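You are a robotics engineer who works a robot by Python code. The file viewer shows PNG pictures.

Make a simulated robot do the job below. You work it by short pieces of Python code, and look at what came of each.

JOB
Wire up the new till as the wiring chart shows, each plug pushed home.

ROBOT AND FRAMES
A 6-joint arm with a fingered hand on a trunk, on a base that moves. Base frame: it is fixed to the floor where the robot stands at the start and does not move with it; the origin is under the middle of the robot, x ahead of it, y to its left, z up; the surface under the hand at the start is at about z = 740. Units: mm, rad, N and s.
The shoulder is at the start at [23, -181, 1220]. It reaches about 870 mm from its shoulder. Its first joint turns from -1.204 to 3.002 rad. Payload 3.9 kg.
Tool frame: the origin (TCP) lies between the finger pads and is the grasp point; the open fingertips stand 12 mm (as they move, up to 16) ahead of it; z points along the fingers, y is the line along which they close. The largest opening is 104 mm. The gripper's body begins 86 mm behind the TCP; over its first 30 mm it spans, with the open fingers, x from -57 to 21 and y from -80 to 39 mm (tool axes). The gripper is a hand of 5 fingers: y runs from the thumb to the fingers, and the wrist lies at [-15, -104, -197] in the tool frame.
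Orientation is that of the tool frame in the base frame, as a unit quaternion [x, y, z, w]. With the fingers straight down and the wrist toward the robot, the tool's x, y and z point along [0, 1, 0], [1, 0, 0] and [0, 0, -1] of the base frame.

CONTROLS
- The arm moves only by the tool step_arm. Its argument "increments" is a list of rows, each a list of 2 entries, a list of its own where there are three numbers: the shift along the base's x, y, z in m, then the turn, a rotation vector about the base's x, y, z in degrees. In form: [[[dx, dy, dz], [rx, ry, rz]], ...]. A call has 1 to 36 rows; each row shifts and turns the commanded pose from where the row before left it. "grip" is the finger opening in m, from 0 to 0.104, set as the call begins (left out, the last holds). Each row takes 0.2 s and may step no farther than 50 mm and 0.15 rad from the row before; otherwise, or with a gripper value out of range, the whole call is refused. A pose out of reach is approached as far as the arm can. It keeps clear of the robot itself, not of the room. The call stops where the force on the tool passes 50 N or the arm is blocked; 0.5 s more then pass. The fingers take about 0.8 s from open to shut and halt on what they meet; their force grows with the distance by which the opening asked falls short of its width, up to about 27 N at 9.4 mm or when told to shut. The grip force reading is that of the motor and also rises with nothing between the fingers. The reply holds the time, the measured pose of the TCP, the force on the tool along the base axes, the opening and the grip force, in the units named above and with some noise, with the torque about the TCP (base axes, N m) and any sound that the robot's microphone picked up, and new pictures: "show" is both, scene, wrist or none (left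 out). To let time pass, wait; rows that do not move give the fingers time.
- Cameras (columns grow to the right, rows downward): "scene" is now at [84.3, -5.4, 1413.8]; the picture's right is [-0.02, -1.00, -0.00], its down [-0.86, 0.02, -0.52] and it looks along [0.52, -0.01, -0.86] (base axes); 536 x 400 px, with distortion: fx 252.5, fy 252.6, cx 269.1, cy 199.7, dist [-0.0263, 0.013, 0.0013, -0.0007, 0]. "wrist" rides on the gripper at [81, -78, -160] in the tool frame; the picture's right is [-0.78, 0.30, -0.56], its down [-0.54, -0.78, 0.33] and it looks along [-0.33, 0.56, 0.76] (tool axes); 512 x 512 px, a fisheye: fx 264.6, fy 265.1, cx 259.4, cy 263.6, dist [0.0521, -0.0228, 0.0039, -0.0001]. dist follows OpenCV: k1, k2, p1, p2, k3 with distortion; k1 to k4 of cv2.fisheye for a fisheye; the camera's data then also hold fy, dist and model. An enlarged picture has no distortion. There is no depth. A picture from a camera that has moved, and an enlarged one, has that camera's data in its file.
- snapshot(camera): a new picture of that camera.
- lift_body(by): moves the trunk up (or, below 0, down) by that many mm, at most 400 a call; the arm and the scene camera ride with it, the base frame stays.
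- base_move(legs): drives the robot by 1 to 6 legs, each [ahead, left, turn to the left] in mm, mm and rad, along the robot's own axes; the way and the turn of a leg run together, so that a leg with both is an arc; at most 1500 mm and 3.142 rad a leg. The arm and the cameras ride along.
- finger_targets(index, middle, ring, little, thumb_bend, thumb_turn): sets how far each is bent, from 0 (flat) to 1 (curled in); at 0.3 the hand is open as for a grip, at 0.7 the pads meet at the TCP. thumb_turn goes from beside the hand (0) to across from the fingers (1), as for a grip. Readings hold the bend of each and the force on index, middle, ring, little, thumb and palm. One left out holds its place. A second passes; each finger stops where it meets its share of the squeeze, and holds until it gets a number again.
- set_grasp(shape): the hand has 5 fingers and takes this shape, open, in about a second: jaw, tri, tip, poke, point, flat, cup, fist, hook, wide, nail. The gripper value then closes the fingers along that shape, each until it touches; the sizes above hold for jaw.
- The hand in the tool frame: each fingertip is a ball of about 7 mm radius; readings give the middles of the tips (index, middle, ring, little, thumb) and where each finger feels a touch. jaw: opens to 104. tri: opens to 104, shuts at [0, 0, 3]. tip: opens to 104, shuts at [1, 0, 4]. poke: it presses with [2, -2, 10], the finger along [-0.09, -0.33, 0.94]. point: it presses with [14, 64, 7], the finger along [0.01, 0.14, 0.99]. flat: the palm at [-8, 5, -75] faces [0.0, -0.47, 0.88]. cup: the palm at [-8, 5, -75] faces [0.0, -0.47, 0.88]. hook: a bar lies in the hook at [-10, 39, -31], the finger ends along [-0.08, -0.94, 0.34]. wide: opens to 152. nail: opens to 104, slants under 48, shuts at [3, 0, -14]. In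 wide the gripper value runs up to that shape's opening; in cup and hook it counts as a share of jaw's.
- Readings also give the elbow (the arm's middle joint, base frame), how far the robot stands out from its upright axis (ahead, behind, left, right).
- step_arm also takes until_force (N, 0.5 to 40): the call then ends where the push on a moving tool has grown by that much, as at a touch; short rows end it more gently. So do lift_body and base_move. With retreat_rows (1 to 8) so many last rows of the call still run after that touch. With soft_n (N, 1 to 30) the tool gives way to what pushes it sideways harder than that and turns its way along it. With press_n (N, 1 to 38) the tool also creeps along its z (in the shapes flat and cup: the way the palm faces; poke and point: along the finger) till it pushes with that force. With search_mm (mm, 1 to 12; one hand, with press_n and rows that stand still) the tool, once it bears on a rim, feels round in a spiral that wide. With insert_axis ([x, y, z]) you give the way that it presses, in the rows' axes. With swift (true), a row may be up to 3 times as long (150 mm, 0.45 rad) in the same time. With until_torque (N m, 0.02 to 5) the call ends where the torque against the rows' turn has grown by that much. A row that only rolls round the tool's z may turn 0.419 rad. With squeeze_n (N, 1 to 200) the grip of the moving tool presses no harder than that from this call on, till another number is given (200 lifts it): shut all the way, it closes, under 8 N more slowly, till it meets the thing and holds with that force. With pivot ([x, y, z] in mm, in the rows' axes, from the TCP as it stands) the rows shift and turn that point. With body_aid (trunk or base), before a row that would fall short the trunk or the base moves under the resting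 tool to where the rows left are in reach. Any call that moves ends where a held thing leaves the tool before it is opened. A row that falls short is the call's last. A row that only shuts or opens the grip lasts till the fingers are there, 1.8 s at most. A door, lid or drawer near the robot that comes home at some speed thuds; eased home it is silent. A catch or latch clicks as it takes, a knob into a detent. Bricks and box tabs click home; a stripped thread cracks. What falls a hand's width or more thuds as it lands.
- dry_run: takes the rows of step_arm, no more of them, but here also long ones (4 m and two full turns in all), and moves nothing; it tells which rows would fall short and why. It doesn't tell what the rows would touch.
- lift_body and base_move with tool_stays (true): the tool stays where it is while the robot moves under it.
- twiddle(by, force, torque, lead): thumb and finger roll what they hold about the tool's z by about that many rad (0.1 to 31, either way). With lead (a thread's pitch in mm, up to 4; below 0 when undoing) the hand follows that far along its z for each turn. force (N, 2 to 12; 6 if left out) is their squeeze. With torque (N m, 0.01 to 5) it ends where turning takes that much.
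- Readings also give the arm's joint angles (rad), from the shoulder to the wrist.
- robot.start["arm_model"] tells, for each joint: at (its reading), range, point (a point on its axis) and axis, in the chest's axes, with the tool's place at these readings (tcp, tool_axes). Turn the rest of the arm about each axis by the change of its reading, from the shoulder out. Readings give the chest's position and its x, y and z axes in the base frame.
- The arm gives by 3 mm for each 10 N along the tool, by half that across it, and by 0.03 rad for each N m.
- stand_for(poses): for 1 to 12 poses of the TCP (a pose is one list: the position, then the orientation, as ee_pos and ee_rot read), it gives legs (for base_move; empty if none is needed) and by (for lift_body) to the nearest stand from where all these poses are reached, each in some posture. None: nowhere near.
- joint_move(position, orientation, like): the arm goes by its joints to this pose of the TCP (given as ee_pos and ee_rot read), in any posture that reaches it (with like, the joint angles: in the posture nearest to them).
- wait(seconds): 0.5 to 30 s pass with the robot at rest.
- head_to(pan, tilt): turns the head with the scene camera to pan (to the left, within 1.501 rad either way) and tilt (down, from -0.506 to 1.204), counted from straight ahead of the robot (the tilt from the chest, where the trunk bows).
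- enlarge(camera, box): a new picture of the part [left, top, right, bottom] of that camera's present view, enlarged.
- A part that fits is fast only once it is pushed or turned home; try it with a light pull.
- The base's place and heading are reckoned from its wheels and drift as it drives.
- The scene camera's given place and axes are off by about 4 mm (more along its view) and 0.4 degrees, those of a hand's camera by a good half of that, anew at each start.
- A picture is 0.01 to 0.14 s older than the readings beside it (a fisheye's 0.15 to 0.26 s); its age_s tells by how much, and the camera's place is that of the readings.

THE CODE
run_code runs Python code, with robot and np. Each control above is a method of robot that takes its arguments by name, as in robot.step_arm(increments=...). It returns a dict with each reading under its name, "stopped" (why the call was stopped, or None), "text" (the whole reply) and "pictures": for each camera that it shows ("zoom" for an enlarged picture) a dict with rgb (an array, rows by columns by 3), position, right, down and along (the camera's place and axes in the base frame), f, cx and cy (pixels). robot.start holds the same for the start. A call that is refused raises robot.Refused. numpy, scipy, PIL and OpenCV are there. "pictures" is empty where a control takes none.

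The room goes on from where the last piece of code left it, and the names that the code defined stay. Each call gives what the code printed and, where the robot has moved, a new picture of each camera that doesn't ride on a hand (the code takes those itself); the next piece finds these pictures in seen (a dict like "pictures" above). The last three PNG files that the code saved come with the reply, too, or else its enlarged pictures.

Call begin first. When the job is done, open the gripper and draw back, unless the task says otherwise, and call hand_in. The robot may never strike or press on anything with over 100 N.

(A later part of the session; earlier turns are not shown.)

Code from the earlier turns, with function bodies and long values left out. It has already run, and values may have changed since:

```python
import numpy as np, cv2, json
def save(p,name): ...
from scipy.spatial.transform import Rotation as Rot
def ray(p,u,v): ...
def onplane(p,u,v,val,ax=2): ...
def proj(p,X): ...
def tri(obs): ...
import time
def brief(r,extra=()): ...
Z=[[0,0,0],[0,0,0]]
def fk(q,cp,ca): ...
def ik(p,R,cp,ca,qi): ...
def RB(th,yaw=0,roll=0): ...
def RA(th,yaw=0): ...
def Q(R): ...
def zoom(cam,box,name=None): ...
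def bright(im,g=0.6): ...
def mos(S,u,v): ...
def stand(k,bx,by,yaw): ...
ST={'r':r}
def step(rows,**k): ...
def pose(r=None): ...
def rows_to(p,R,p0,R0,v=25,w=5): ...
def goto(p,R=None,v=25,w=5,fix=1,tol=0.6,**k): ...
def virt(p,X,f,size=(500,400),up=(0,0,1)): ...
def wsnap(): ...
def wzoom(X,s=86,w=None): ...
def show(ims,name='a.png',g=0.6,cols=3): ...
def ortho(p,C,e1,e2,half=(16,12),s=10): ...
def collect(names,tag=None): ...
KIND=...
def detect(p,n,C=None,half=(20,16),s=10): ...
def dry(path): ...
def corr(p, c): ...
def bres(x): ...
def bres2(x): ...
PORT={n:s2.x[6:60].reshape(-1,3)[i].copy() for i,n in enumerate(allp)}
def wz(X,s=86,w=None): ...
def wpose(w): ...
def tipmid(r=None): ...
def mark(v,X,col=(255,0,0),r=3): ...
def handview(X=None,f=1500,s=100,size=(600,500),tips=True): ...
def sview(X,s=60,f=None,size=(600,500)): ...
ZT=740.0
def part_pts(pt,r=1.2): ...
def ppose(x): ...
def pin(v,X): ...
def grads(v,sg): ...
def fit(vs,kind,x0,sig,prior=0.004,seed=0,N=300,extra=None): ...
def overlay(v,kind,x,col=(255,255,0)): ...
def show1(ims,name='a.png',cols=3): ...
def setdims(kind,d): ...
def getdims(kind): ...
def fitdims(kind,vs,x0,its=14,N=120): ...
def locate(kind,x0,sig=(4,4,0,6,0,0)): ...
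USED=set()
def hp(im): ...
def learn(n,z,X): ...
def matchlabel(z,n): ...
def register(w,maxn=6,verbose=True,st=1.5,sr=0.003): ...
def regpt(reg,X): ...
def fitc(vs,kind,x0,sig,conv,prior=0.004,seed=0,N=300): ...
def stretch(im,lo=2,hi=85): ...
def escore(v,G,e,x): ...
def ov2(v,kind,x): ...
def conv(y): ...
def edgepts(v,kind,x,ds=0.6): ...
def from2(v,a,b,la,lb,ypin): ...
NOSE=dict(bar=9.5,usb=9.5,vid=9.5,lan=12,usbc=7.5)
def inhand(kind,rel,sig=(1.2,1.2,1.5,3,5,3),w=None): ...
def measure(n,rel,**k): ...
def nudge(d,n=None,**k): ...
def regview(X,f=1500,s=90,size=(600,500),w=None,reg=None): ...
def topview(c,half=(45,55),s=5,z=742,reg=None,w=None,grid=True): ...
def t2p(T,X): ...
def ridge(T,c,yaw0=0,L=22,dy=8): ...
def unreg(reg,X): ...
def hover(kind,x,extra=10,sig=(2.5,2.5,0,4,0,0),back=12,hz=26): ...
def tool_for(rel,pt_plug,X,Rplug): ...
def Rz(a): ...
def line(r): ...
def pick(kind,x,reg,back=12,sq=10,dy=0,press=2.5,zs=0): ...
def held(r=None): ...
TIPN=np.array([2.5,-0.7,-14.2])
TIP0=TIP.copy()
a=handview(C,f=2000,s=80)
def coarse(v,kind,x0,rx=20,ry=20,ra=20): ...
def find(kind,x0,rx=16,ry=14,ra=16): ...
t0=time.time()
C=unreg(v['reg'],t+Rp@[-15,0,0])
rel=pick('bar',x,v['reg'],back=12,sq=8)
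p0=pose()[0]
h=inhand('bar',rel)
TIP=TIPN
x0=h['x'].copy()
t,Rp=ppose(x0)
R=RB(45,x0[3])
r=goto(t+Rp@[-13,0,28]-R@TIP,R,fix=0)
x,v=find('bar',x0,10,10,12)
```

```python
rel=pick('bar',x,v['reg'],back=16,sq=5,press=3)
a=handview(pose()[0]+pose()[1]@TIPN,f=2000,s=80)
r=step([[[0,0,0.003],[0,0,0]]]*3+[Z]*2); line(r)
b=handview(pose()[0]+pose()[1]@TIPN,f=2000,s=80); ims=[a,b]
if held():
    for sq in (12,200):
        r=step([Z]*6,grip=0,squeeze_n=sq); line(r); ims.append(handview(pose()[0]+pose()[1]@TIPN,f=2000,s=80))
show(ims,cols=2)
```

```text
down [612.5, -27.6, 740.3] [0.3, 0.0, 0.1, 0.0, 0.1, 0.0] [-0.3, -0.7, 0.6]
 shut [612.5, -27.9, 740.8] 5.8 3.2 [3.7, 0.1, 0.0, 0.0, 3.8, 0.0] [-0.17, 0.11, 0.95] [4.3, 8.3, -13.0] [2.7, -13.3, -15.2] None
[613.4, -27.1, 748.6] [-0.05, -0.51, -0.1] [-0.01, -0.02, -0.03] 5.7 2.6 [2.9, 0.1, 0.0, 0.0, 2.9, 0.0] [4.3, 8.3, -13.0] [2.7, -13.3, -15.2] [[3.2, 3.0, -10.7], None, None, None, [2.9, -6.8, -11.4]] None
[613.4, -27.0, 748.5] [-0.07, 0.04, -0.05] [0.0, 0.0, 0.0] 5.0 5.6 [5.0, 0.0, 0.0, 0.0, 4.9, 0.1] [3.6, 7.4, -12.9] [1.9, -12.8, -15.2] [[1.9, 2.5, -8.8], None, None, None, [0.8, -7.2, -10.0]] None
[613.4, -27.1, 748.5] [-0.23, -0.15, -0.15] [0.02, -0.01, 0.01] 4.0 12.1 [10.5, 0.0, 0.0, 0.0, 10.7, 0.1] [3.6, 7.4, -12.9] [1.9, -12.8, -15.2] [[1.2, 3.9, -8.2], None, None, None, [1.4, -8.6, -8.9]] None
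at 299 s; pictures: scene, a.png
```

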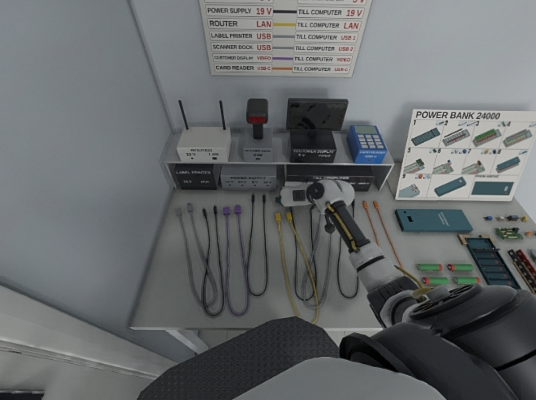

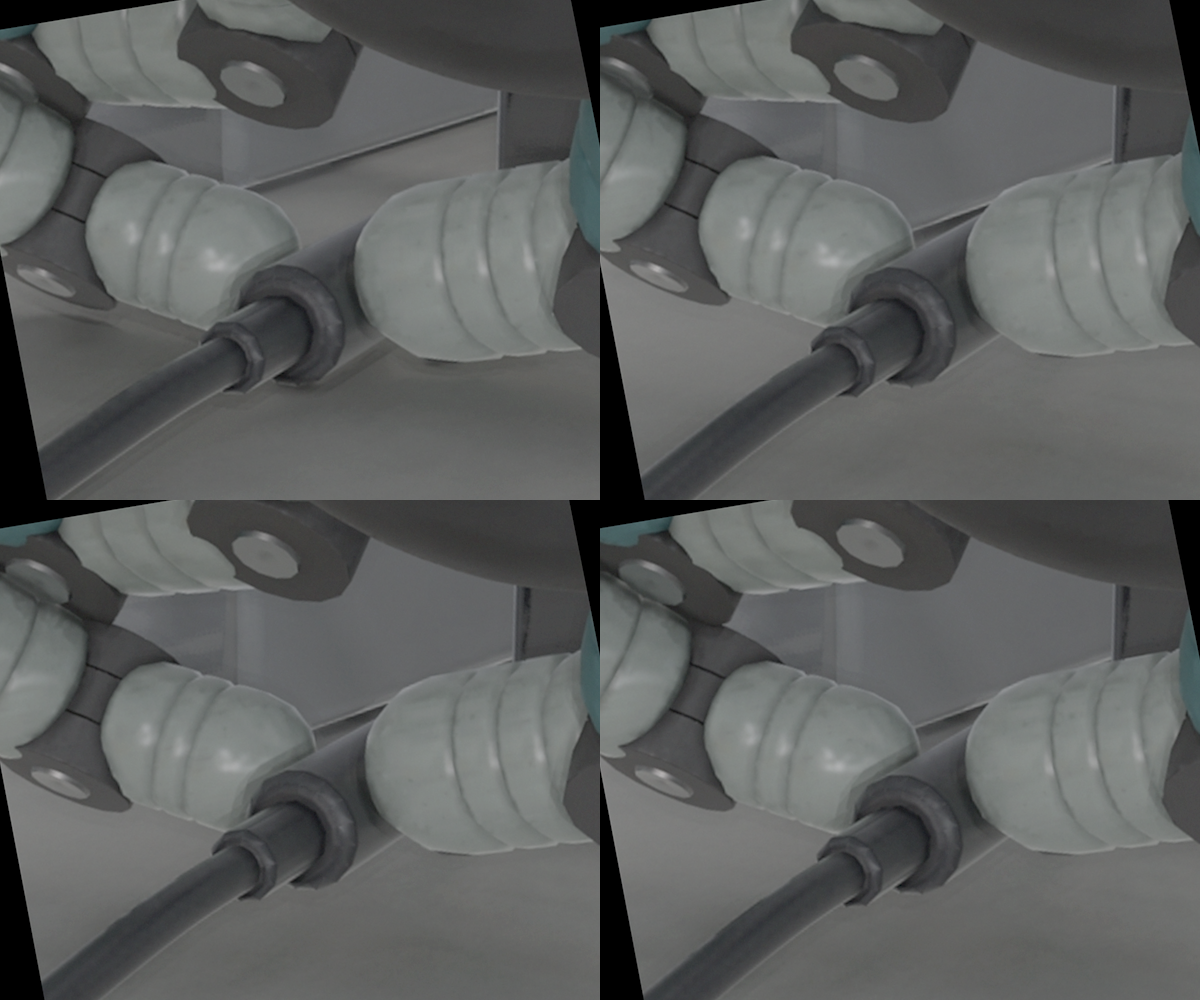

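```python
def inhand(kind,rel,sig=(1.2,1.2,1.5,3,5,3),w=None):
    w=w or wsnap(); p0,R0=wpose(w)
    t=p0+R0@rel[0]; Rp=R0@rel[1]; X=t+Rp@[-19,0,0]
    F=2400 if kind=='bar' else 2100
    v=virt(wz(X,72,w),X,F,(600,500),up=R0@[-0.707,0,-0.707])
    f=np.array(ST['r']['fingertips'])
    th=p0+R0@(f[4]+[0.4,0,0.4]); u=pin(v,th); rad=7.8*F/np.linalg.norm(th-v['position'])
    m=np.ones(v['rgb'].shape[:2],np.float32); cv2.circle(m,(int(u[0]),int(u[1])),int(rad),0,-1)
    if ST['r']['shape']=='nail': cv2.rectangle(m,(int(u[0]),int(u[1]-rad)),(600,int(u[1]+rad)),0,-1)
    else: cv2.rectangle(m,(int(u[0]-rad),0),(600,int(u[1])),0,-1)
    v['mask']=m
    e=Rot.from_matrix(Rp).as_euler('ZYX',degrees=True); sig=np.array(sig,float)
    if kind=='bar': e[2]=0; sig[5]=0
    res=[fitc([v],kind,np.r_[t+Rp@[-13,0,0],e],sig,conv,prior=0.002,seed=s,N=300) for s in range(2)]
    y,sc=max(res,key=lambda a:a[1]); x=conv(y); t,Rp=ppose(x)
    sp=np.linalg.norm(np.diff([conv(a[0])[:3]+ppose(a[0])[1]@[9,0,0] for a in res],axis=0))
    return dict(x=x,t=t,R=Rp,sc=sc,sp=sp,im=ov2(v,kind,x),rel=(R0.T@(t-p0),R0.T@Rp),w=w,p0=p0,R0=R0,v=v,kind=kind)
r=robot.wait(seconds=2); ST['r']=r; line(r)
h0=inhand('bar',rel,sig=(1.2,1.2,2,3,5,0)); print(h0['x'],h0['sc'],rel[0],h0['rel'][0])
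rel=h0['rel']
def yawfix(h):
    # tool rotation that makes the plug point along the port's axis (smallest turn)
    ax=h['R'][:,0]; tg=np.array([1,-0.005,0]); 
    if h['kind']=='bar':
        c=np.cross(ax,tg); return Rot.from_rotvec(c/np.linalg.norm(c)*np.arcsin(np.linalg.norm(c))).as_matrix()@h['R0']
    return Rz(-0.29)@h['R'].T@h['R0']
R=yawfix(h0); P=PORT['T19']-[10,0,0]-R@(rel[0]+rel[1]@[9.5,0,0])
r=goto(P,R,v=10,fix=0); line(r)
h=measure('T19',rel); show1([h0['im'],h['im'],bright(virt(h['w'],[647,-53,790],450,(600,500))['rgb'])])
```

```text
[613.4, -27.1, 748.5] [-0.24, -0.35, -0.42] [0.02, 0.0, 0.01] 4.0 12.6 [10.6, 0.1, 0.0, 0.0, 10.7, 0.0] [3.6, 7.4, -12.9] [1.9, -12.8, -15.2] [[1.3, 3.0, -7.9], None, None, None, [0.5, -7.9, -9.6]] None
[618.58 -31.84 752.51   8.13  -1.98  -0.  ] 0.5523384390563488 [-5.54 -0.2   0.94] [-4.87 -2.4   1.94]
[622.2, -51.6, 769.0] None [0.02, -0.01, 0.01] 4.0 12.3 [10.5, 0.1, 0.0, 0.0, 10.7, 0.0] [3.6, 7.4, -12.9] [1.9, -12.8, -15.2] [[2.2, 3.1, -7.8], None, None, None, [0.4, -7.7, -8.0]] None
 meas T19: port-tip=[ 9.68  1.45 -1.76] ypr=[-0.5   0.08  0.  ] sc=0.53 sp=0.0 reg=[0.81 0.23 0.42] pinch=[ 5.28 -2.84 -6.99]
at 303 s; pictures: scene, a.png
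```

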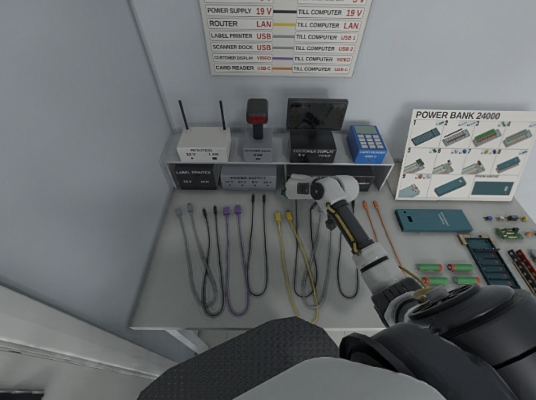

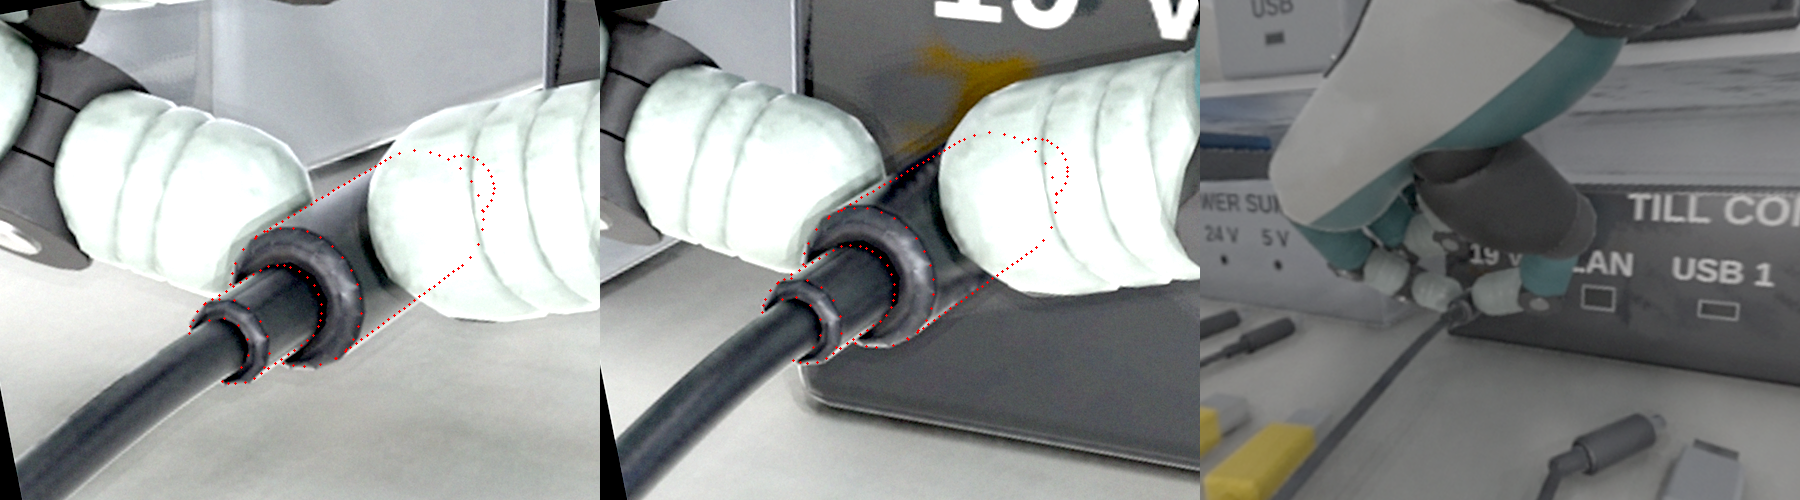

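```python
def tipnow(rel,kind):
    ST['r']=robot.wait(seconds=0.5); w=wsnap(); reg=register(w,verbose=False,maxn=4); p0,R0=wpose(w)
    t=p0+R0@(rel[0]+rel[1]@[NOSE[kind],0,0]); return regpt(reg,t),t
rel=h['rel']; last,lt=tipnow(rel,'bar')
for d in [(1,1.4,-1.7),(1,0,0),(1,0,0),(0,0,0),(1,0,0),(0,0.5,0),(0,0,0.5),(0,-0.5,0),(0,0,-0.5),(1,0,0)]:
    r=nudge(d); t,tr=tipnow(rel,'bar'); print(d,'true',t-last,'read',tr-lt,'err',PORT['T19']-t,r['joint angles']); last,lt=t,tr
show([handview(pose()[0]+pose()[1]@TIPN,f=1200,s=120)])
```

```text
(1, 1.4, -1.7) true [ 1.04  0.56 -1.85] read [ 0.87  0.01 -2.88] err [8.6  0.8  0.09] [0.185, 0.456, 0.0, 1.587, 0.881, -0.86, -1.539]
(1, 0, 0) true [0.91 0.45 0.08] read [0.54 1.48 1.64] err [7.69 0.34 0.01] [0.188, 0.454, 0.0, 1.583, 0.881, -0.862, -1.541]
(1, 0, 0) true [1.04 0.52 0.09] read [ 2.25 -0.98 -0.37] err [ 6.65 -0.17 -0.08] [0.194, 0.452, 0.0, 1.578, 0.881, -0.862, -1.543]
(0, 0, 0) true [-0.03 -0.02 -0.01] read [-0.1  0.   0. ] err [ 6.68 -0.15 -0.06] [0.194, 0.452, 0.0, 1.578, 0.881, -0.864, -1.543]
(1, 0, 0) true [ 2.03 -0.11  0.17] read [ 2.45  0.41 -0.3 ] err [ 4.65 -0.05 -0.23] [0.199, 0.452, 0.0, 1.571, 0.883, -0.864, -1.546]
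(0, 0.5, 0) true [-0.04  0.07 -0.03] read [-0.  0.  0.] err [ 4.69 -0.12 -0.2 ] [0.199, 0.452, 0.0, 1.571, 0.883, -0.864, -1.546]
(0, 0, 0.5) true [-1.14  0.49  0.12] read [-1.8   0.37  0.45] err [ 5.83 -0.61 -0.32] [0.197, 0.45, 0.0, 1.576, 0.88, -0.864, -1.543]
(0, -0.5, 0) true [ 0.06 -1.63  0.1 ] read [-0.51 -1.65  1.53] err [ 5.77  1.02 -0.42] [0.195, 0.456, 0.0, 1.576, 0.885, -0.864, -1.545]
(0, 0, -0.5) true [0.01 0.48 0.14] read [0.01 0.51 0.13] err [ 5.76  0.54 -0.57] [0.195, 0.454, 0.0, 1.576, 0.883, -0.864, -1.543]
(1, 0, 0) true [ 1.01  0.5  -0.94] read [ 1.73  0.88 -2.24] err [4.74 0.04 0.37] [0.199, 0.452, 0.0, 1.569, 0.885, -0.864, -1.548]
at 314 s; pictures: scene, a.png
```

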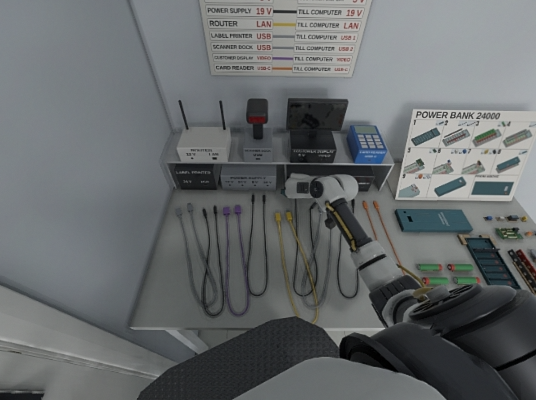

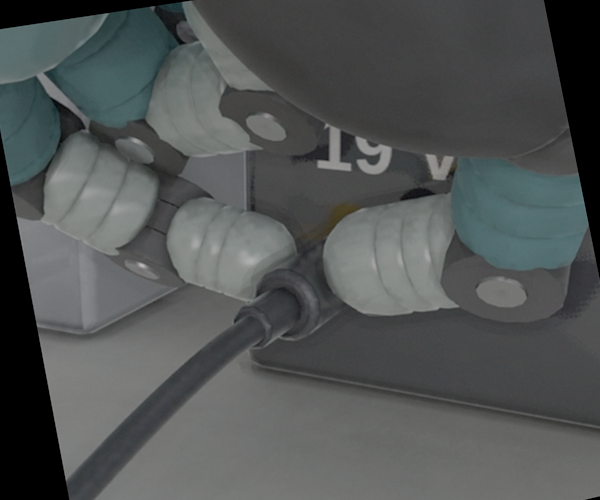

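```python
r=step([[[0.001,0,0],[0,0,0]]]*15,until_force=4); line(r); print(r['text'].split('head pan')[1])
r=step([Z]*3); line(r)
h=measure('T19',rel); show1([h['im'],bright(handview(pose()[0]+pose()[1]@TIPN,f=1000,s=130)['rgb'])])
```

```text
[634.4, -48.9, 766.7] None [0.02, -0.02, 0.0] 0.3 17.7 [0.0, 0.0, 0.0, 0.0, 0.1, 0.1] [4.9, 2.6, -14.6] [3.8, -8.5, -16.1] None stopped in row 9: the held thing left the tool; the commanded pose is now the measured one
, tilt: [-0.421, 0.85]
stopped in row 9: the held thing left the tool; the commanded pose is now the measured one
[634.4, -49.4, 766.6] [0.45, -0.23, -0.02] [0.04, 0.01, 0.04] 0.3 27.1 [0.0, 0.0, 0.0, 0.0, 0.1, 0.0] [3.3, 3.4, -13.8] [3.3, -7.1, -15.2] None None
 meas T19: port-tip=[-3.82  5.49  4.24] ypr=[ 2.2  15.13 -0.  ] sc=0.38 sp=2.3 reg=[0.51 0.85 0.28] pinch=[ 2.38 -8.5  -6.23]
at 318 s; pictures: scene, a.png
```

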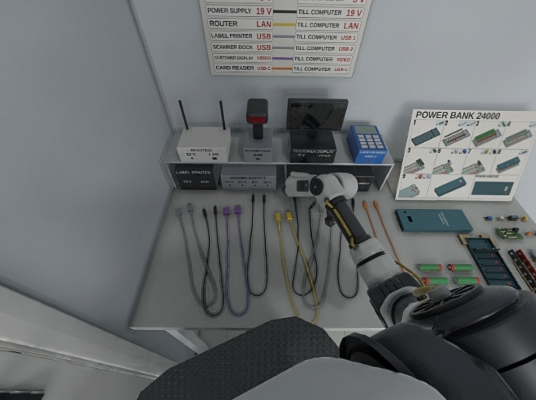

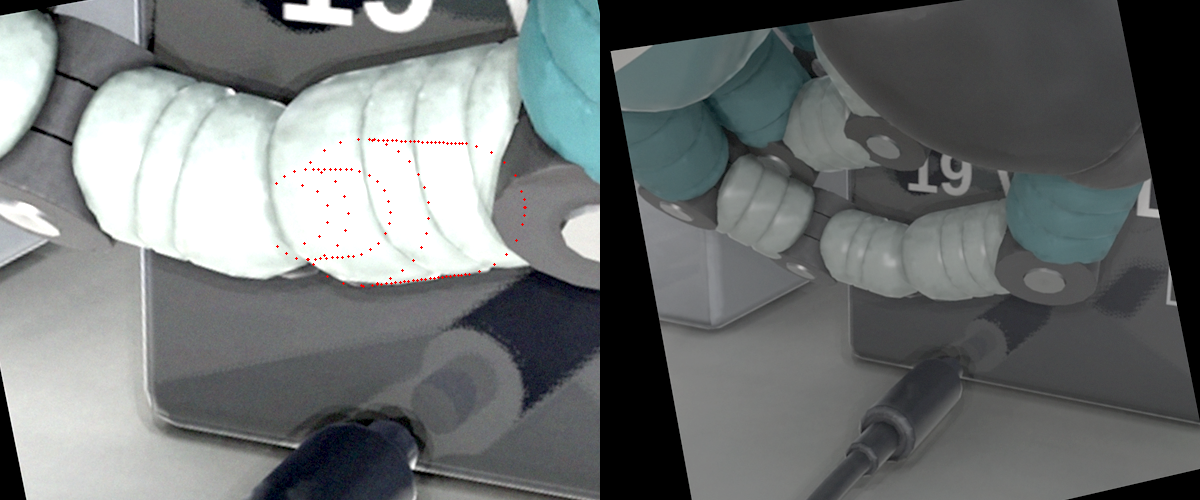

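```python
r=goto([590,-50,800],RB(45),fix=0); r=robot.set_grasp(shape='tip'); TIP=TIP0; r=step([Z]*3,grip=0.03,squeeze_n=10)
VW={}
def twoviews(c,yaw=0):
    out=[]
    for P,R in [(np.array(c)+[0,0,30],RB(45,yaw)),(np.array(c)+[10,0,95],RB(18,yaw-10))]:
        r=goto(P,R,fix=0); robot.wait(seconds=0.5); out.append(regview(c,f=1900,s=72,size=(500,420)))
    return out
VW['lan']=twoviews([530,-35,746],10)
r=goto([570,-200,830],RB(40),fix=0)
VW['usbc']=twoviews([580,-294,744],0); print(ST['r']['ee_pos'])
r=goto([570,-100,840],RB(40),fix=0); r=goto([560,100,820],RB(40),fix=0)
VW['vid']=twoviews([557,138,745],9); print(ST['r']['ee_pos'])
show([VW[k][i] for i in(0,1) for k in('lan','usbc','vid')])
```

```text
[591.7, -294.3, 838.3]
[566.0, 138.2, 841.2]
at 342 s; pictures: scene, a.png
```

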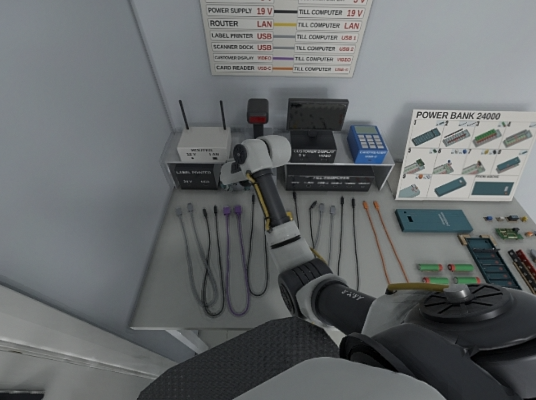

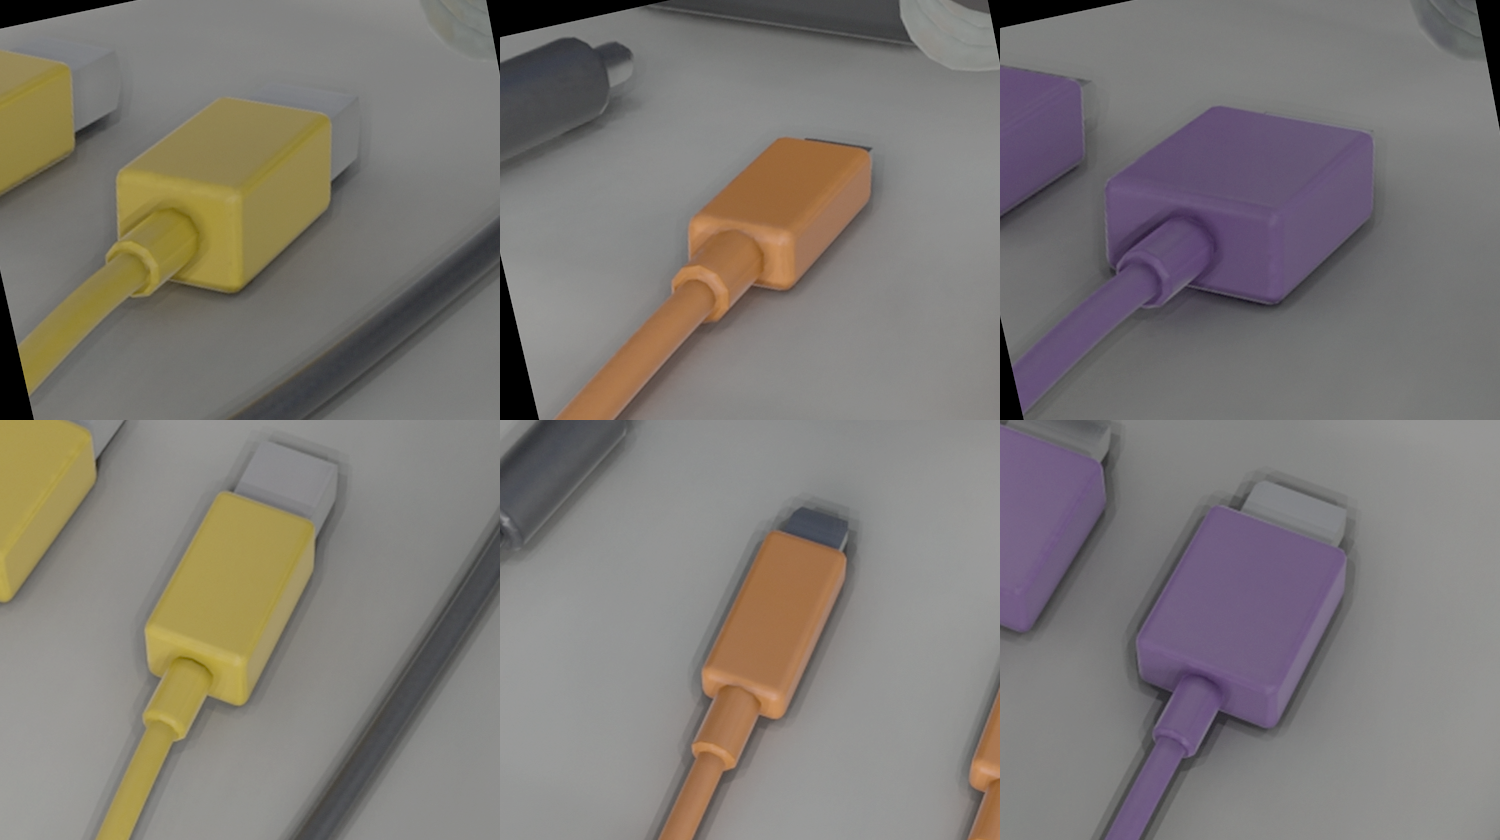

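```python
setdims('lan',[26,7.2,5.5,11,5.8,4,10,3.15]); setdims('usbc',[24,6,3.4,5.5,4.2,1.3,10,3.15]); setdims('vid',[26,10.5,5.3,7.5,7,2.25,10,3.15])
ims=[];XT={}
for k,x0 in [('lan',[540,-32,745.5,11,0,0]),('usbc',[592,-294,743.4,0,0,0]),('vid',[569,140,745.3,9,0,0])]:
    x,sc=coarse(VW[k][1],k,x0,6,5,4); x,sc=fit(VW[k],k,x,[1.5,1,1,2,0,0]); print(k,x,sc); XT[k]=x
    ims+=fitdims(k,VW[k],x,its=10,N=90)
show1([ims[i] for i in(0,2,4,1,3,5)])
```

```text
lan [545.99 -27.57 746.21  10.1    0.    -0.  ] 0.5776871802447716
lan [ 25.6    7.35   6.1   11.21   5.69   4.05  10.34   3.15 545.52 -27.8    9.87 545.81 -27.57  10.13] 0.6754063211486334
usbc [ 593.89 -296.25  743.43    1.81   -0.     -0.  ] 0.608956189698242
usbc [  24.77    5.94    3.82    4.96    4.13    1.66   10.31    3.13  594.85 -296.68    1.28  594.96 -296.01    2.16] 0.6836769225497688
vid [571.71 142.19 744.98   8.07   0.    -0.  ] 0.6343023541631095
vid [ 25.94  10.44   5.43   7.83   6.86   2.21  10.35   3.18 571.74 142.17   8.1  571.67 142.17   8.  ] 0.6484054954937459
at 342 s; pictures: a.png
```

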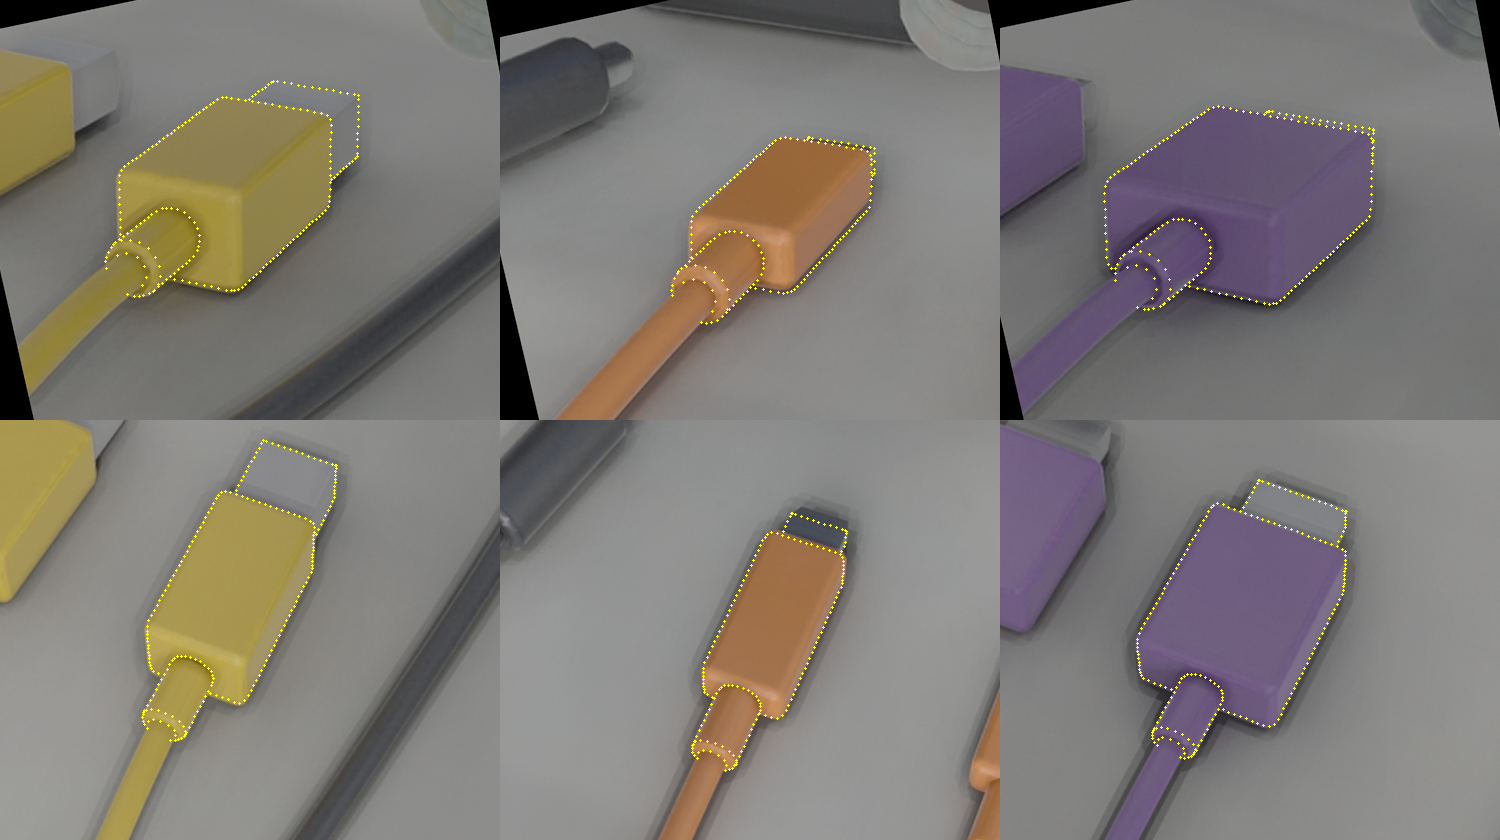

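```python
setdims('lan',[25.7,7.4,6.0,11.2,5.75,4,10.3,3.15]); setdims('usbc',[24.7,5.95,3.55,5,4.15,1.35,10.3,3.13]); setdims('vid',[25.9,10.45,5.35,7.8,6.95,2.22,10.3,3.15]); setdims('usb',[25.6,8,4,7.5,6,2.25,10.3,3.15]); setdims('bar',[26,5.4,5.4,8.5,2.7,2.7,10.2,3.15])
WID=dict(bar=10.8,usb=16,vid=21,lan=15,usbc=12); HH=dict(bar=5.4,usb=4,vid=5.3,lan=6,usbc=3.5); NOSE=dict(bar=9.5,usb=9.5,vid=9.7,lan=13,usbc=7)
r=goto([540,0,800],RB(45,10),fix=0)
x=np.array([545.7,-27.7,746,10,0,0]); x,v=hover('lan',x,extra=10)
rel=pick('lan',x,v['reg'],back=12,sq=8)
r=step([[[0,0,0.003],[0,0,0]]]*3+[Z]*2); line(r)
h0=inhand('lan',rel); ims=[h0['im']]; print(h0['x'],h0['rel'][0]+h0['rel'][1]@[-13,0,0])
if held():
    r=step([Z]*6,grip=0,squeeze_n=16); line(r)
    h=inhand('lan',h0['rel']); ims.append(h['im']); print(h['x'],h['rel'][0]+h['rel'][1]@[-13,0,0])
show1(ims)
```

```text
locate [545.88 -27.47 746.     9.81   0.     0.  ] 0.65 [ 0.55  0.21 -0.16]
 down [531.8, -27.4, 753.0] [1.0, 0.0, 0.0, 0.0, 0.0, 0.0] [0.2, 0.1, 0.4]
 shut [532.2, -31.2, 752.2] 10.6 8.0 [7.0, 0.0, 0.1, 0.1, 7.1, 0.0] [-0.03, 0.04, 0.31] [1.2, 13.6, 4.4] [-0.7, -13.0, 2.3] None
[533.2, -28.7, 762.7] [-0.08, 0.19, 0.15] [0.01, 0.02, 0.0] 10.6 8.3 [7.0, 0.1, 0.0, 0.0, 7.1, 0.0] [1.2, 13.6, 4.4] [-0.7, -13.0, 2.3] [[1.8, 7.6, 4.1], None, None, None, [-0.1, -6.8, 2.8]] None
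[546.38 -27.72 756.58  10.49   0.53  -0.21] [ 6.12 -0.77  4.79]
[533.2, -28.6, 762.6] [-0.01, -0.02, 0.05] [-0.03, 0.03, 0.0] 10.6 15.7 [15.4, 0.0, 0.0, 0.0, 15.4, 0.0] [1.0, 11.8, 4.3] [-0.6, -10.9, 4.0] [[0.7, 8.4, 3.7], None, None, None, [0.6, -8.0, 3.3]] None
[545.5  -27.61 756.69   9.38   0.58   0.11] [ 6.53 -0.38  4.11]
at 353 s; pictures: scene, a.png
```

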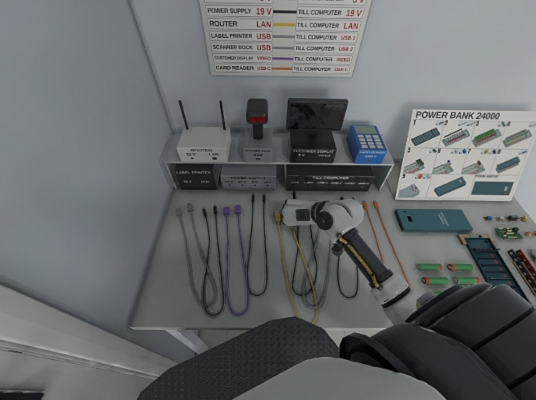

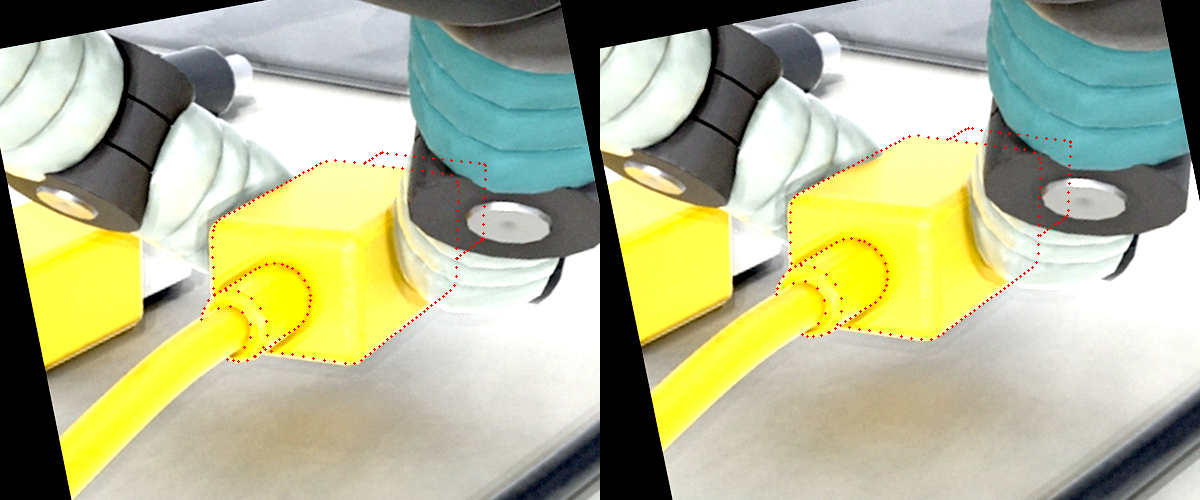

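```python
def lineup(n,h,gap=10,via=True):
    kind=KIND[n]; rel=h['rel']; R=yawfix(h); P=PORT[n]-[gap,0,0]-R@(rel[0]+rel[1]@[NOSE[kind],0,0])
    r=goto(P,R,v=12,fix=0); line(r); return measure(n,rel)
r=nudge([0,0,15]); h=lineup('TLAN',h)
rel=h['rel']
for i in range(3):
    e=PORT['TLAN']-tipnow(rel,'lan')[0]; print(e)
    if np.abs(e[1:]).max()<0.5 and e[0]<4: break
    nudge(e-[3,0,0])
h=measure('TLAN',rel); show1([h['im']])
```

```text
[612.8, -101.3, 773.4] None [0.04, 0.02, 0.0] 10.6 15.9 [15.3, 0.0, 0.1, 0.1, 15.4, 0.0] [1.0, 11.8, 4.3] [-0.6, -10.9, 4.0] [[1.2, 8.1, 4.4], None, None, None, [0.9, -6.1, 2.8]] None
 meas TLAN: port-tip=[9.78 0.97 0.51] ypr=[-0.87 -0.13 -1.35] sc=0.62 sp=0.0 reg=[0.28 0.97 0.55] pinch=[ 7.04 -0.8   3.21]
[9.9  0.95 0.67]
[ 2.17  0.32 -0.78]
[ 2.33 -0.08  0.07]
 meas TLAN: port-tip=[ 3.1  -0.12  0.12] ypr=[ 0.06  0.08 -3.1 ] sc=0.63 sp=0.5 reg=[ 0.47  0.81 -1.13] pinch=[ 7.57 -1.22  2.68]
at 361 s; pictures: scene, a.png
```

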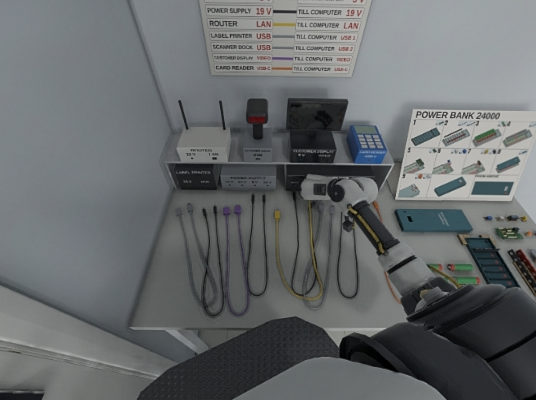

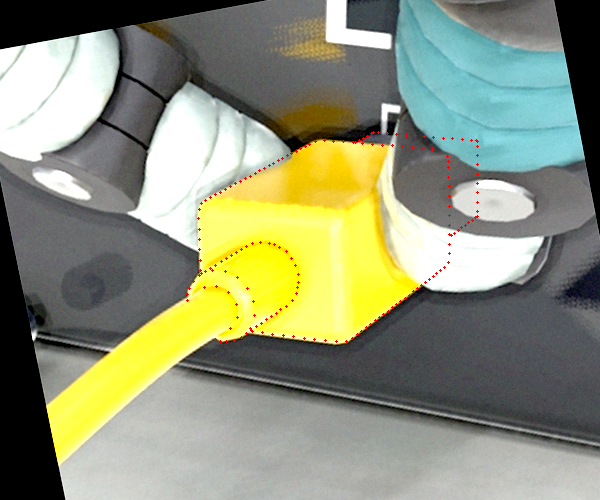

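```python
def creep(n,rel,steps,fmax=4,dx=1.0,pics=(),track=True):
    ims=[]; kind=KIND[n]
    for i in range(steps):
        r=step([[[dx/1000,0,0],[0,0,0]],Z,Z,Z,Z]); F=np.array(r['mean force'])
        if track:
            w=wsnap(); reg=register(w,verbose=False,maxn=3); p0,R0=wpose(w); e=PORT[n]-regpt(reg,p0+R0@(rel[0]+rel[1]@[NOSE[kind],0,0]))
        else: e=None
        print(i,'err',e,'F',F,r['finger forces'],r['stopped'] or '',r['text'].split('head pan')[1].split('\n',1)[1:] )
        if i in pics: ims.append(handview(pose()[0]+pose()[1]@TIP,f=2000,s=80))
        if -F[0]>fmax or r['stopped']: break
    return ims
assert abs(h['err'][1])<1 and abs(h['err'][2])<1
ims=creep('TLAN',h['rel'],9,fmax=4)
h=measure('TLAN',h['rel']); show1([h['im']])
```

```text
0 err [ 2.1   0.34 -0.34] F [ 0.34  0.03 -0.07] [14.8, 0.0, 0.0, 0.0, 14.9, 0.0]  []
1 err [1.44 0.   0.33] F [-0.12 -0.59  0.  ] [14.8, 0.0, 0.0, 0.0, 15.2, 0.0]  []
2 err [ 0.77  0.48 -0.04] F [-0.48 -0.21  0.32] [15.1, 0.1, 0.1, 0.1, 15.0, 0.1]  []
3 err [ 0.35  0.43 -0.47] F [-1.11 -0.24  0.45] [14.9, 0.0, 0.0, 0.0, 15.3, 0.1]  []
4 err [-0.43  0.31 -0.  ] F [-2.96 -0.62  0.82] [15.1, 0.0, 0.0, 0.0, 16.0, 0.1]  []
5 err [-0.85  0.28 -0.26] F [-3.6  -0.54  0.63] [15.1, 0.0, 0.1, 0.1, 15.9, 0.0]  []
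6 err [-2.03  0.28 -0.51] F [-3.9  -0.32  0.98] [15.3, 0.0, 0.0, 0.0, 15.7, 0.0]  []
7 err [-2.52  0.18 -0.35] F [-4.6  -0.36  1.05] [15.6, 0.0, 0.1, 0.1, 15.9, 0.0]  []
 meas TLAN: port-tip=[-1.6   1.22 -1.05] ypr=[-1.69 -2.25 -1.07] sc=0.63 sp=0.2 reg=[ 0.7  -0.64 -0.31] pinch=[ 8.43 -1.43  2.31]
at 370 s; pictures: scene, a.png
```

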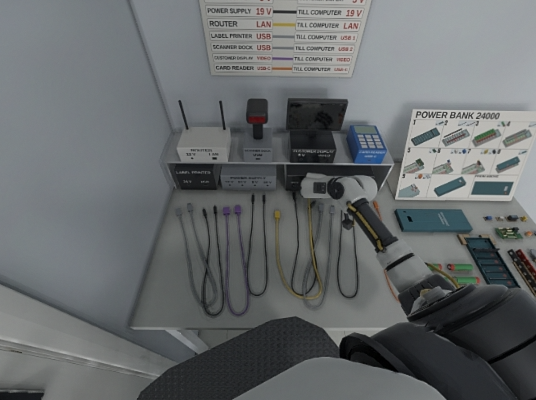

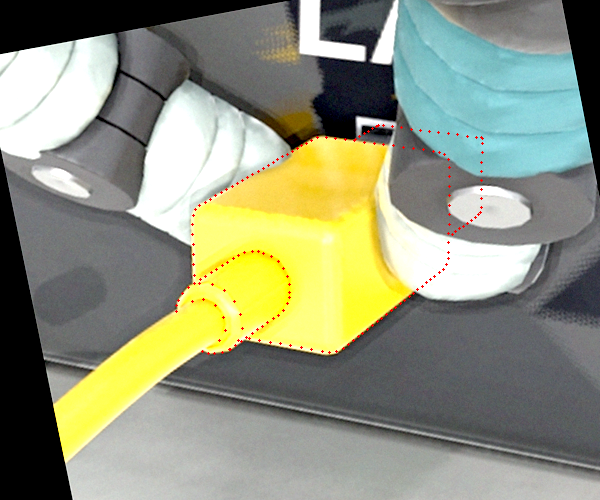

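```python
ims=creep('TLAN',rel,7,fmax=10,pics=(2,))
h=measure('TLAN',h['rel']); show1([h['im']]+[bright(i['rgb']) for i in ims])
```

```text
0 err [-5.05  0.27 -0.6 ] F [-3.34 -0.54  0.93] [15.3, 0.0, 0.1, 0.0, 15.8, 0.1]  []
1 err [-5.25  0.22 -0.95] F [-3.81 -0.73  1.  ] [15.1, 0.1, 0.0, 0.1, 15.8, 0.0]  []
2 err [-6.    0.18 -0.73] F [-5.18 -0.77  0.64] [15.3, 0.1, 0.0, 0.1, 16.2, 0.0]  []
3 err [-6.24  0.25 -0.61] F [-6.51 -0.9   1.43] [15.3, 0.0, 0.0, 0.1, 16.3, 0.0]  []
4 err [-6.89  0.26 -0.39] F [-8.31 -0.82  1.84] [15.9, 0.0, 0.0, 0.0, 16.8, 0.0]  []
5 err [-6.96  0.27 -0.44] F [-8.21 -0.95  2.07] [15.9, 0.0, 0.1, 0.0, 16.8, 0.1]  []
6 err [-7.55  0.21 -0.25] F [-9.36 -0.28  2.32] [15.7, 0.0, 0.1, 0.1, 16.2, 0.0]  []
 meas TLAN: port-tip=[-5.88  1.15 -0.8 ] ypr=[-1.24 -1.34  0.36] sc=0.64 sp=0.0 reg=[ 0.54  0.52 -0.57] pinch=[ 8.35 -1.58  2.2 ]
at 378 s; pictures: scene, a.png
```

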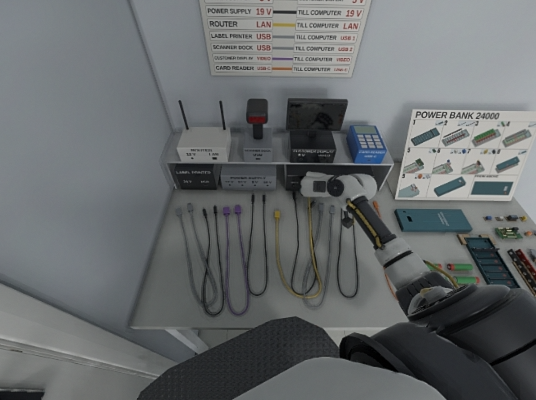

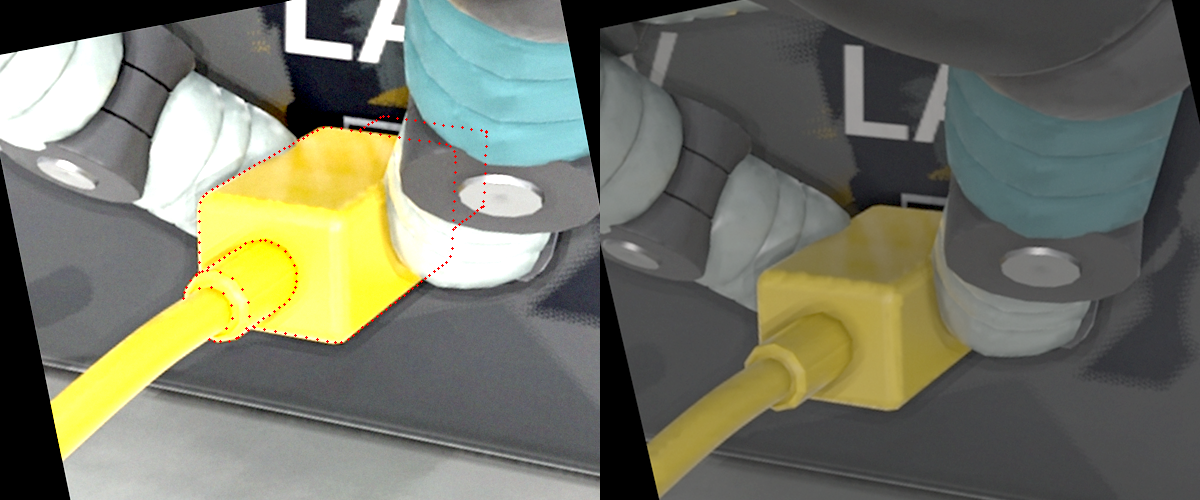

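```python
def creep(n,rel,steps,fmax=4,dx=1.0,pics=(),track=True,d=None):
    ims=[]; kind=KIND[n]
    for i in range(steps):
        r=step([[np.array(d if d is not None else [dx,0,0])/1000,[0,0,0]],Z,Z,Z,Z]); F=np.array(r['mean force'])
        if track:
            w=wsnap(); reg=register(w,verbose=False,maxn=3); p0,R0=wpose(w); e=PORT[n]-regpt(reg,p0+R0@(rel[0]+rel[1]@[NOSE[kind],0,0]))
        else: e=None
        ff=r['finger forces']
        print(i,'err',e,'F',F,'T',r['wrist_torque'],ff[0],ff[4],max(ff[1:4]+ff[5:]),r['stopped'] or '',r['text'].split('head pan')[1].split('\n',1)[1:] or '',[l for l in r['text'].split('\n') if 'sound' in l or 'click' in l] or '')
        if i in pics: ims.append(handview(pose()[0]+pose()[1]@TIP,f=2000,s=80))
        if -F[0]>fmax or r['stopped']: break
    return ims
line(step([Z]*3))
ims=creep('TLAN',rel,8,fmax=15)
h=measure('TLAN',h['rel']); show1([h['im']])
```

```text
[630.0, -99.7, 775.5] [-9.56, -0.1, 2.37] [-0.02, 0.04, -0.03] 11.8 16.0 [15.8, 0.1, 0.0, 0.0, 16.1, 0.1] [1.5, 12.1, 4.4] [1.0, -12.0, 3.0] [[2.2, 7.6, 3.7], None, None, None, [0.3, -7.6, 3.7]] None
0 err [-7.8   0.25 -0.19] F [-10.1   -0.37   2.49] T [0.0, 0.03, 0.0] 15.8 16.4 0.1   
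1 err [-8.71 -0.1  -0.5 ] F [-11.33  -0.8    2.16] T [0.02, 0.01, -0.02] 16.0 16.9 0.1   
2 err [-8.91 -0.02 -0.36] F [-11.83  -0.66   2.47] T [0.03, -0.01, -0.04] 16.2 17.0 0.1   
3 err [-11.56   0.01  -0.44] F [-9.53 -0.73  2.21] T [0.01, 0.0, -0.01] 15.8 16.7 0.1  ['heard: snap'] 
4 err [-12.78   0.    -0.57] F [-10.17  -1.1    2.36] T [-0.01, 0.07, 0.0] 15.9 17.5 0.1   
5 err [-12.81   0.    -0.59] F [-11.03  -0.64   2.54] T [-0.01, 0.03, -0.05] 15.8 17.7 0.1   
6 err [-12.97   0.04  -0.63] F [-12.68  -0.68   2.52] T [0.01, 0.04, -0.05] 16.0 19.2 0.1   
7 err [-13.24   0.09  -0.73] F [-14.47  -1.11   2.86] T [0.02, 0.04, -0.04] 16.4 20.9 0.0   
 meas TLAN: port-tip=[-11.13   0.72  -0.7 ] ypr=[-0.29  0.02 -0.05] sc=0.62 sp=0.2 reg=[ 0.41  1.65 -0.4 ] pinch=[ 8.67 -1.71  1.88]
at 388 s; pictures: scene, a.png
```

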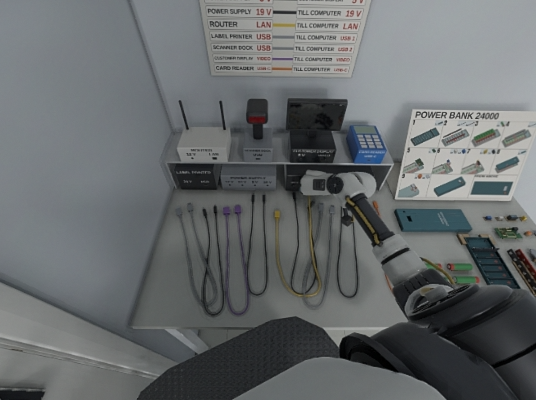

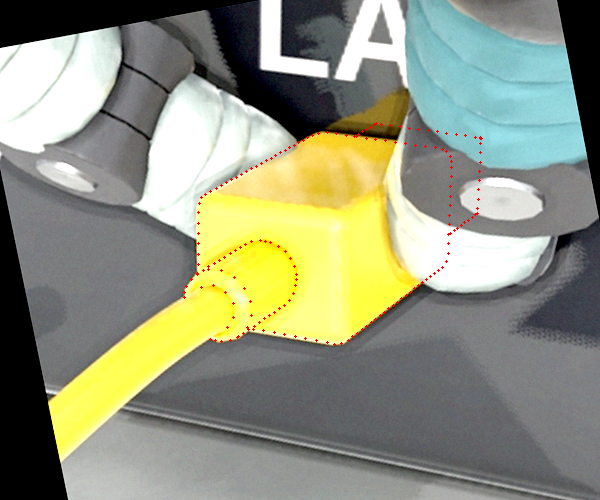

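```python
print([k for k in ST['r'].keys()])
r=nudge([-4,0,0]); r=step([Z]*3); line(r)
r=step([Z]*3,grip=0.028); r=nudge([-14,0,22])
USED.add('TLAN')
def inspect(n,pose_too=True):
    ST['r']=robot.wait(seconds=0.5); X=PORT[n]-[10,0,0]; v=regview(X,f=2200,s=64); k=KIND[n]
    x,sc=fit([v],k,np.r_[PORT[n]-[1,0,0],-0.29,0,0],[2.5,0.15,0.15,0.7,0.7,0.7 if k!='bar' else 0],prior=0.001); print(' seated',n,'gap',PORT[n]-x[:3],x[3:],round(sc,2))
    return ov2(v,k,x)
a=inspect('TLAN')
r=goto([590,-30,850],RB(20,-25),fix=0); b=inspect('TLAN'); show1([a,b])
```

```text
['stopped', 'text', 'time_s', 'ee_pos', 'ee_rot', 'wrist_force', 'mean force', 'wrist_torque', 'finger_gap', 'gripper_force', 'shape', 'bend', 'finger forces', 'fingertips', 'touch', 'joint angles', 'elbow', 'trunk travel left (down, up)', 'robot x, y, heading', 'stands out', 'chest position', 'chest axes', 'head pan, tilt', 'pictures']
[635.9, -99.4, 775.2] [-7.52, -0.45, 1.52] [0.0, 0.02, 0.0] 11.8 15.5 [15.6, 0.0, 0.1, 0.1, 16.7, 0.1] [2.1, 10.2, 2.5] [1.6, -13.9, 3.5] [[1.8, 7.2, 3.0], None, None, None, [1.0, -8.0, 3.1]] None
 seated TLAN gap [-0.19  0.13 -0.1 ] [-0.68 -0.29  0.25] 0.67
 seated TLAN gap [ 0.01 -0.1   0.05] [-0.29  0.31 -0.28] 0.69
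at 397 s; pictures: scene, a.png
```

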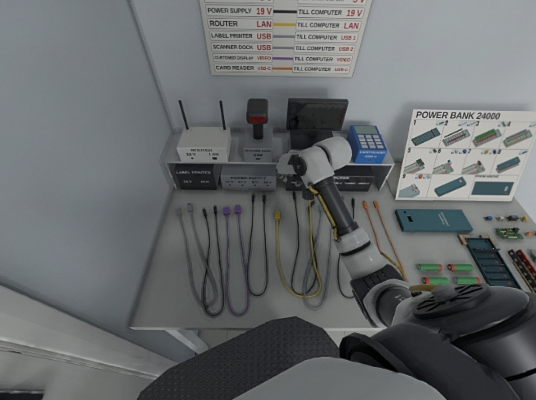

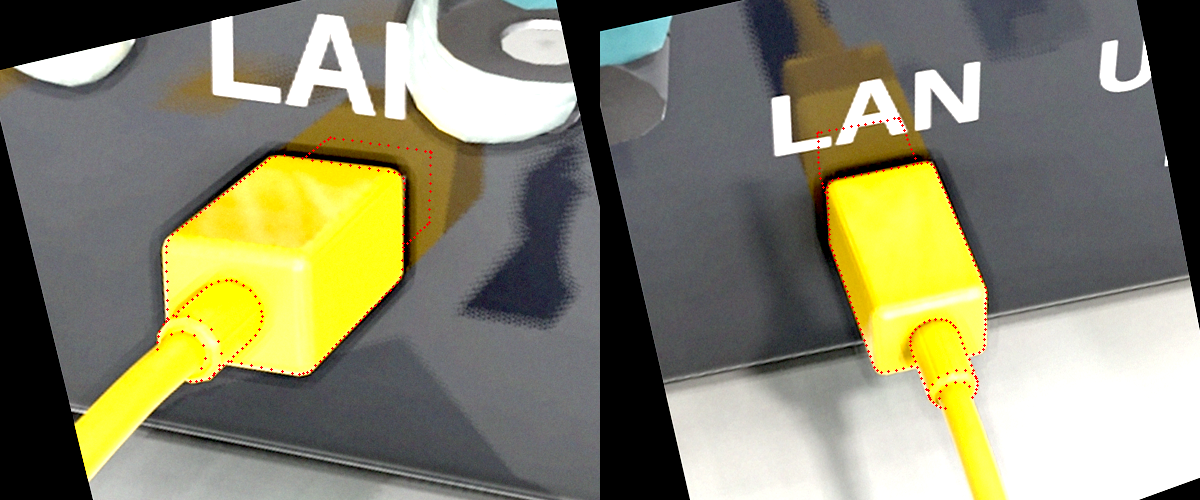

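```python
r=goto([553,12,775],RB(45,10),fix=0,grip=0.02); PED,vp=find('lan',[553,13,746,10,0,0],8,6,6)
r=goto([600,-40,785],RB(45,3),fix=0); x,v=find('bar',[634,-52,745.4,4,0,0],8,12,12)
show1([ov2(vp,'lan',PED),ov2(v,'bar',x)])
```

```text
find [550.65   8.08 746.    -1.73   0.     0.  ] 0.64 [0.3  0.04 0.3 ]
 find [633.27 -52.41 745.4    3.94   0.    -0.  ] 0.53 [ 0.63  1.01 -1.07]
at 402 s; pictures: scene, a.png
```

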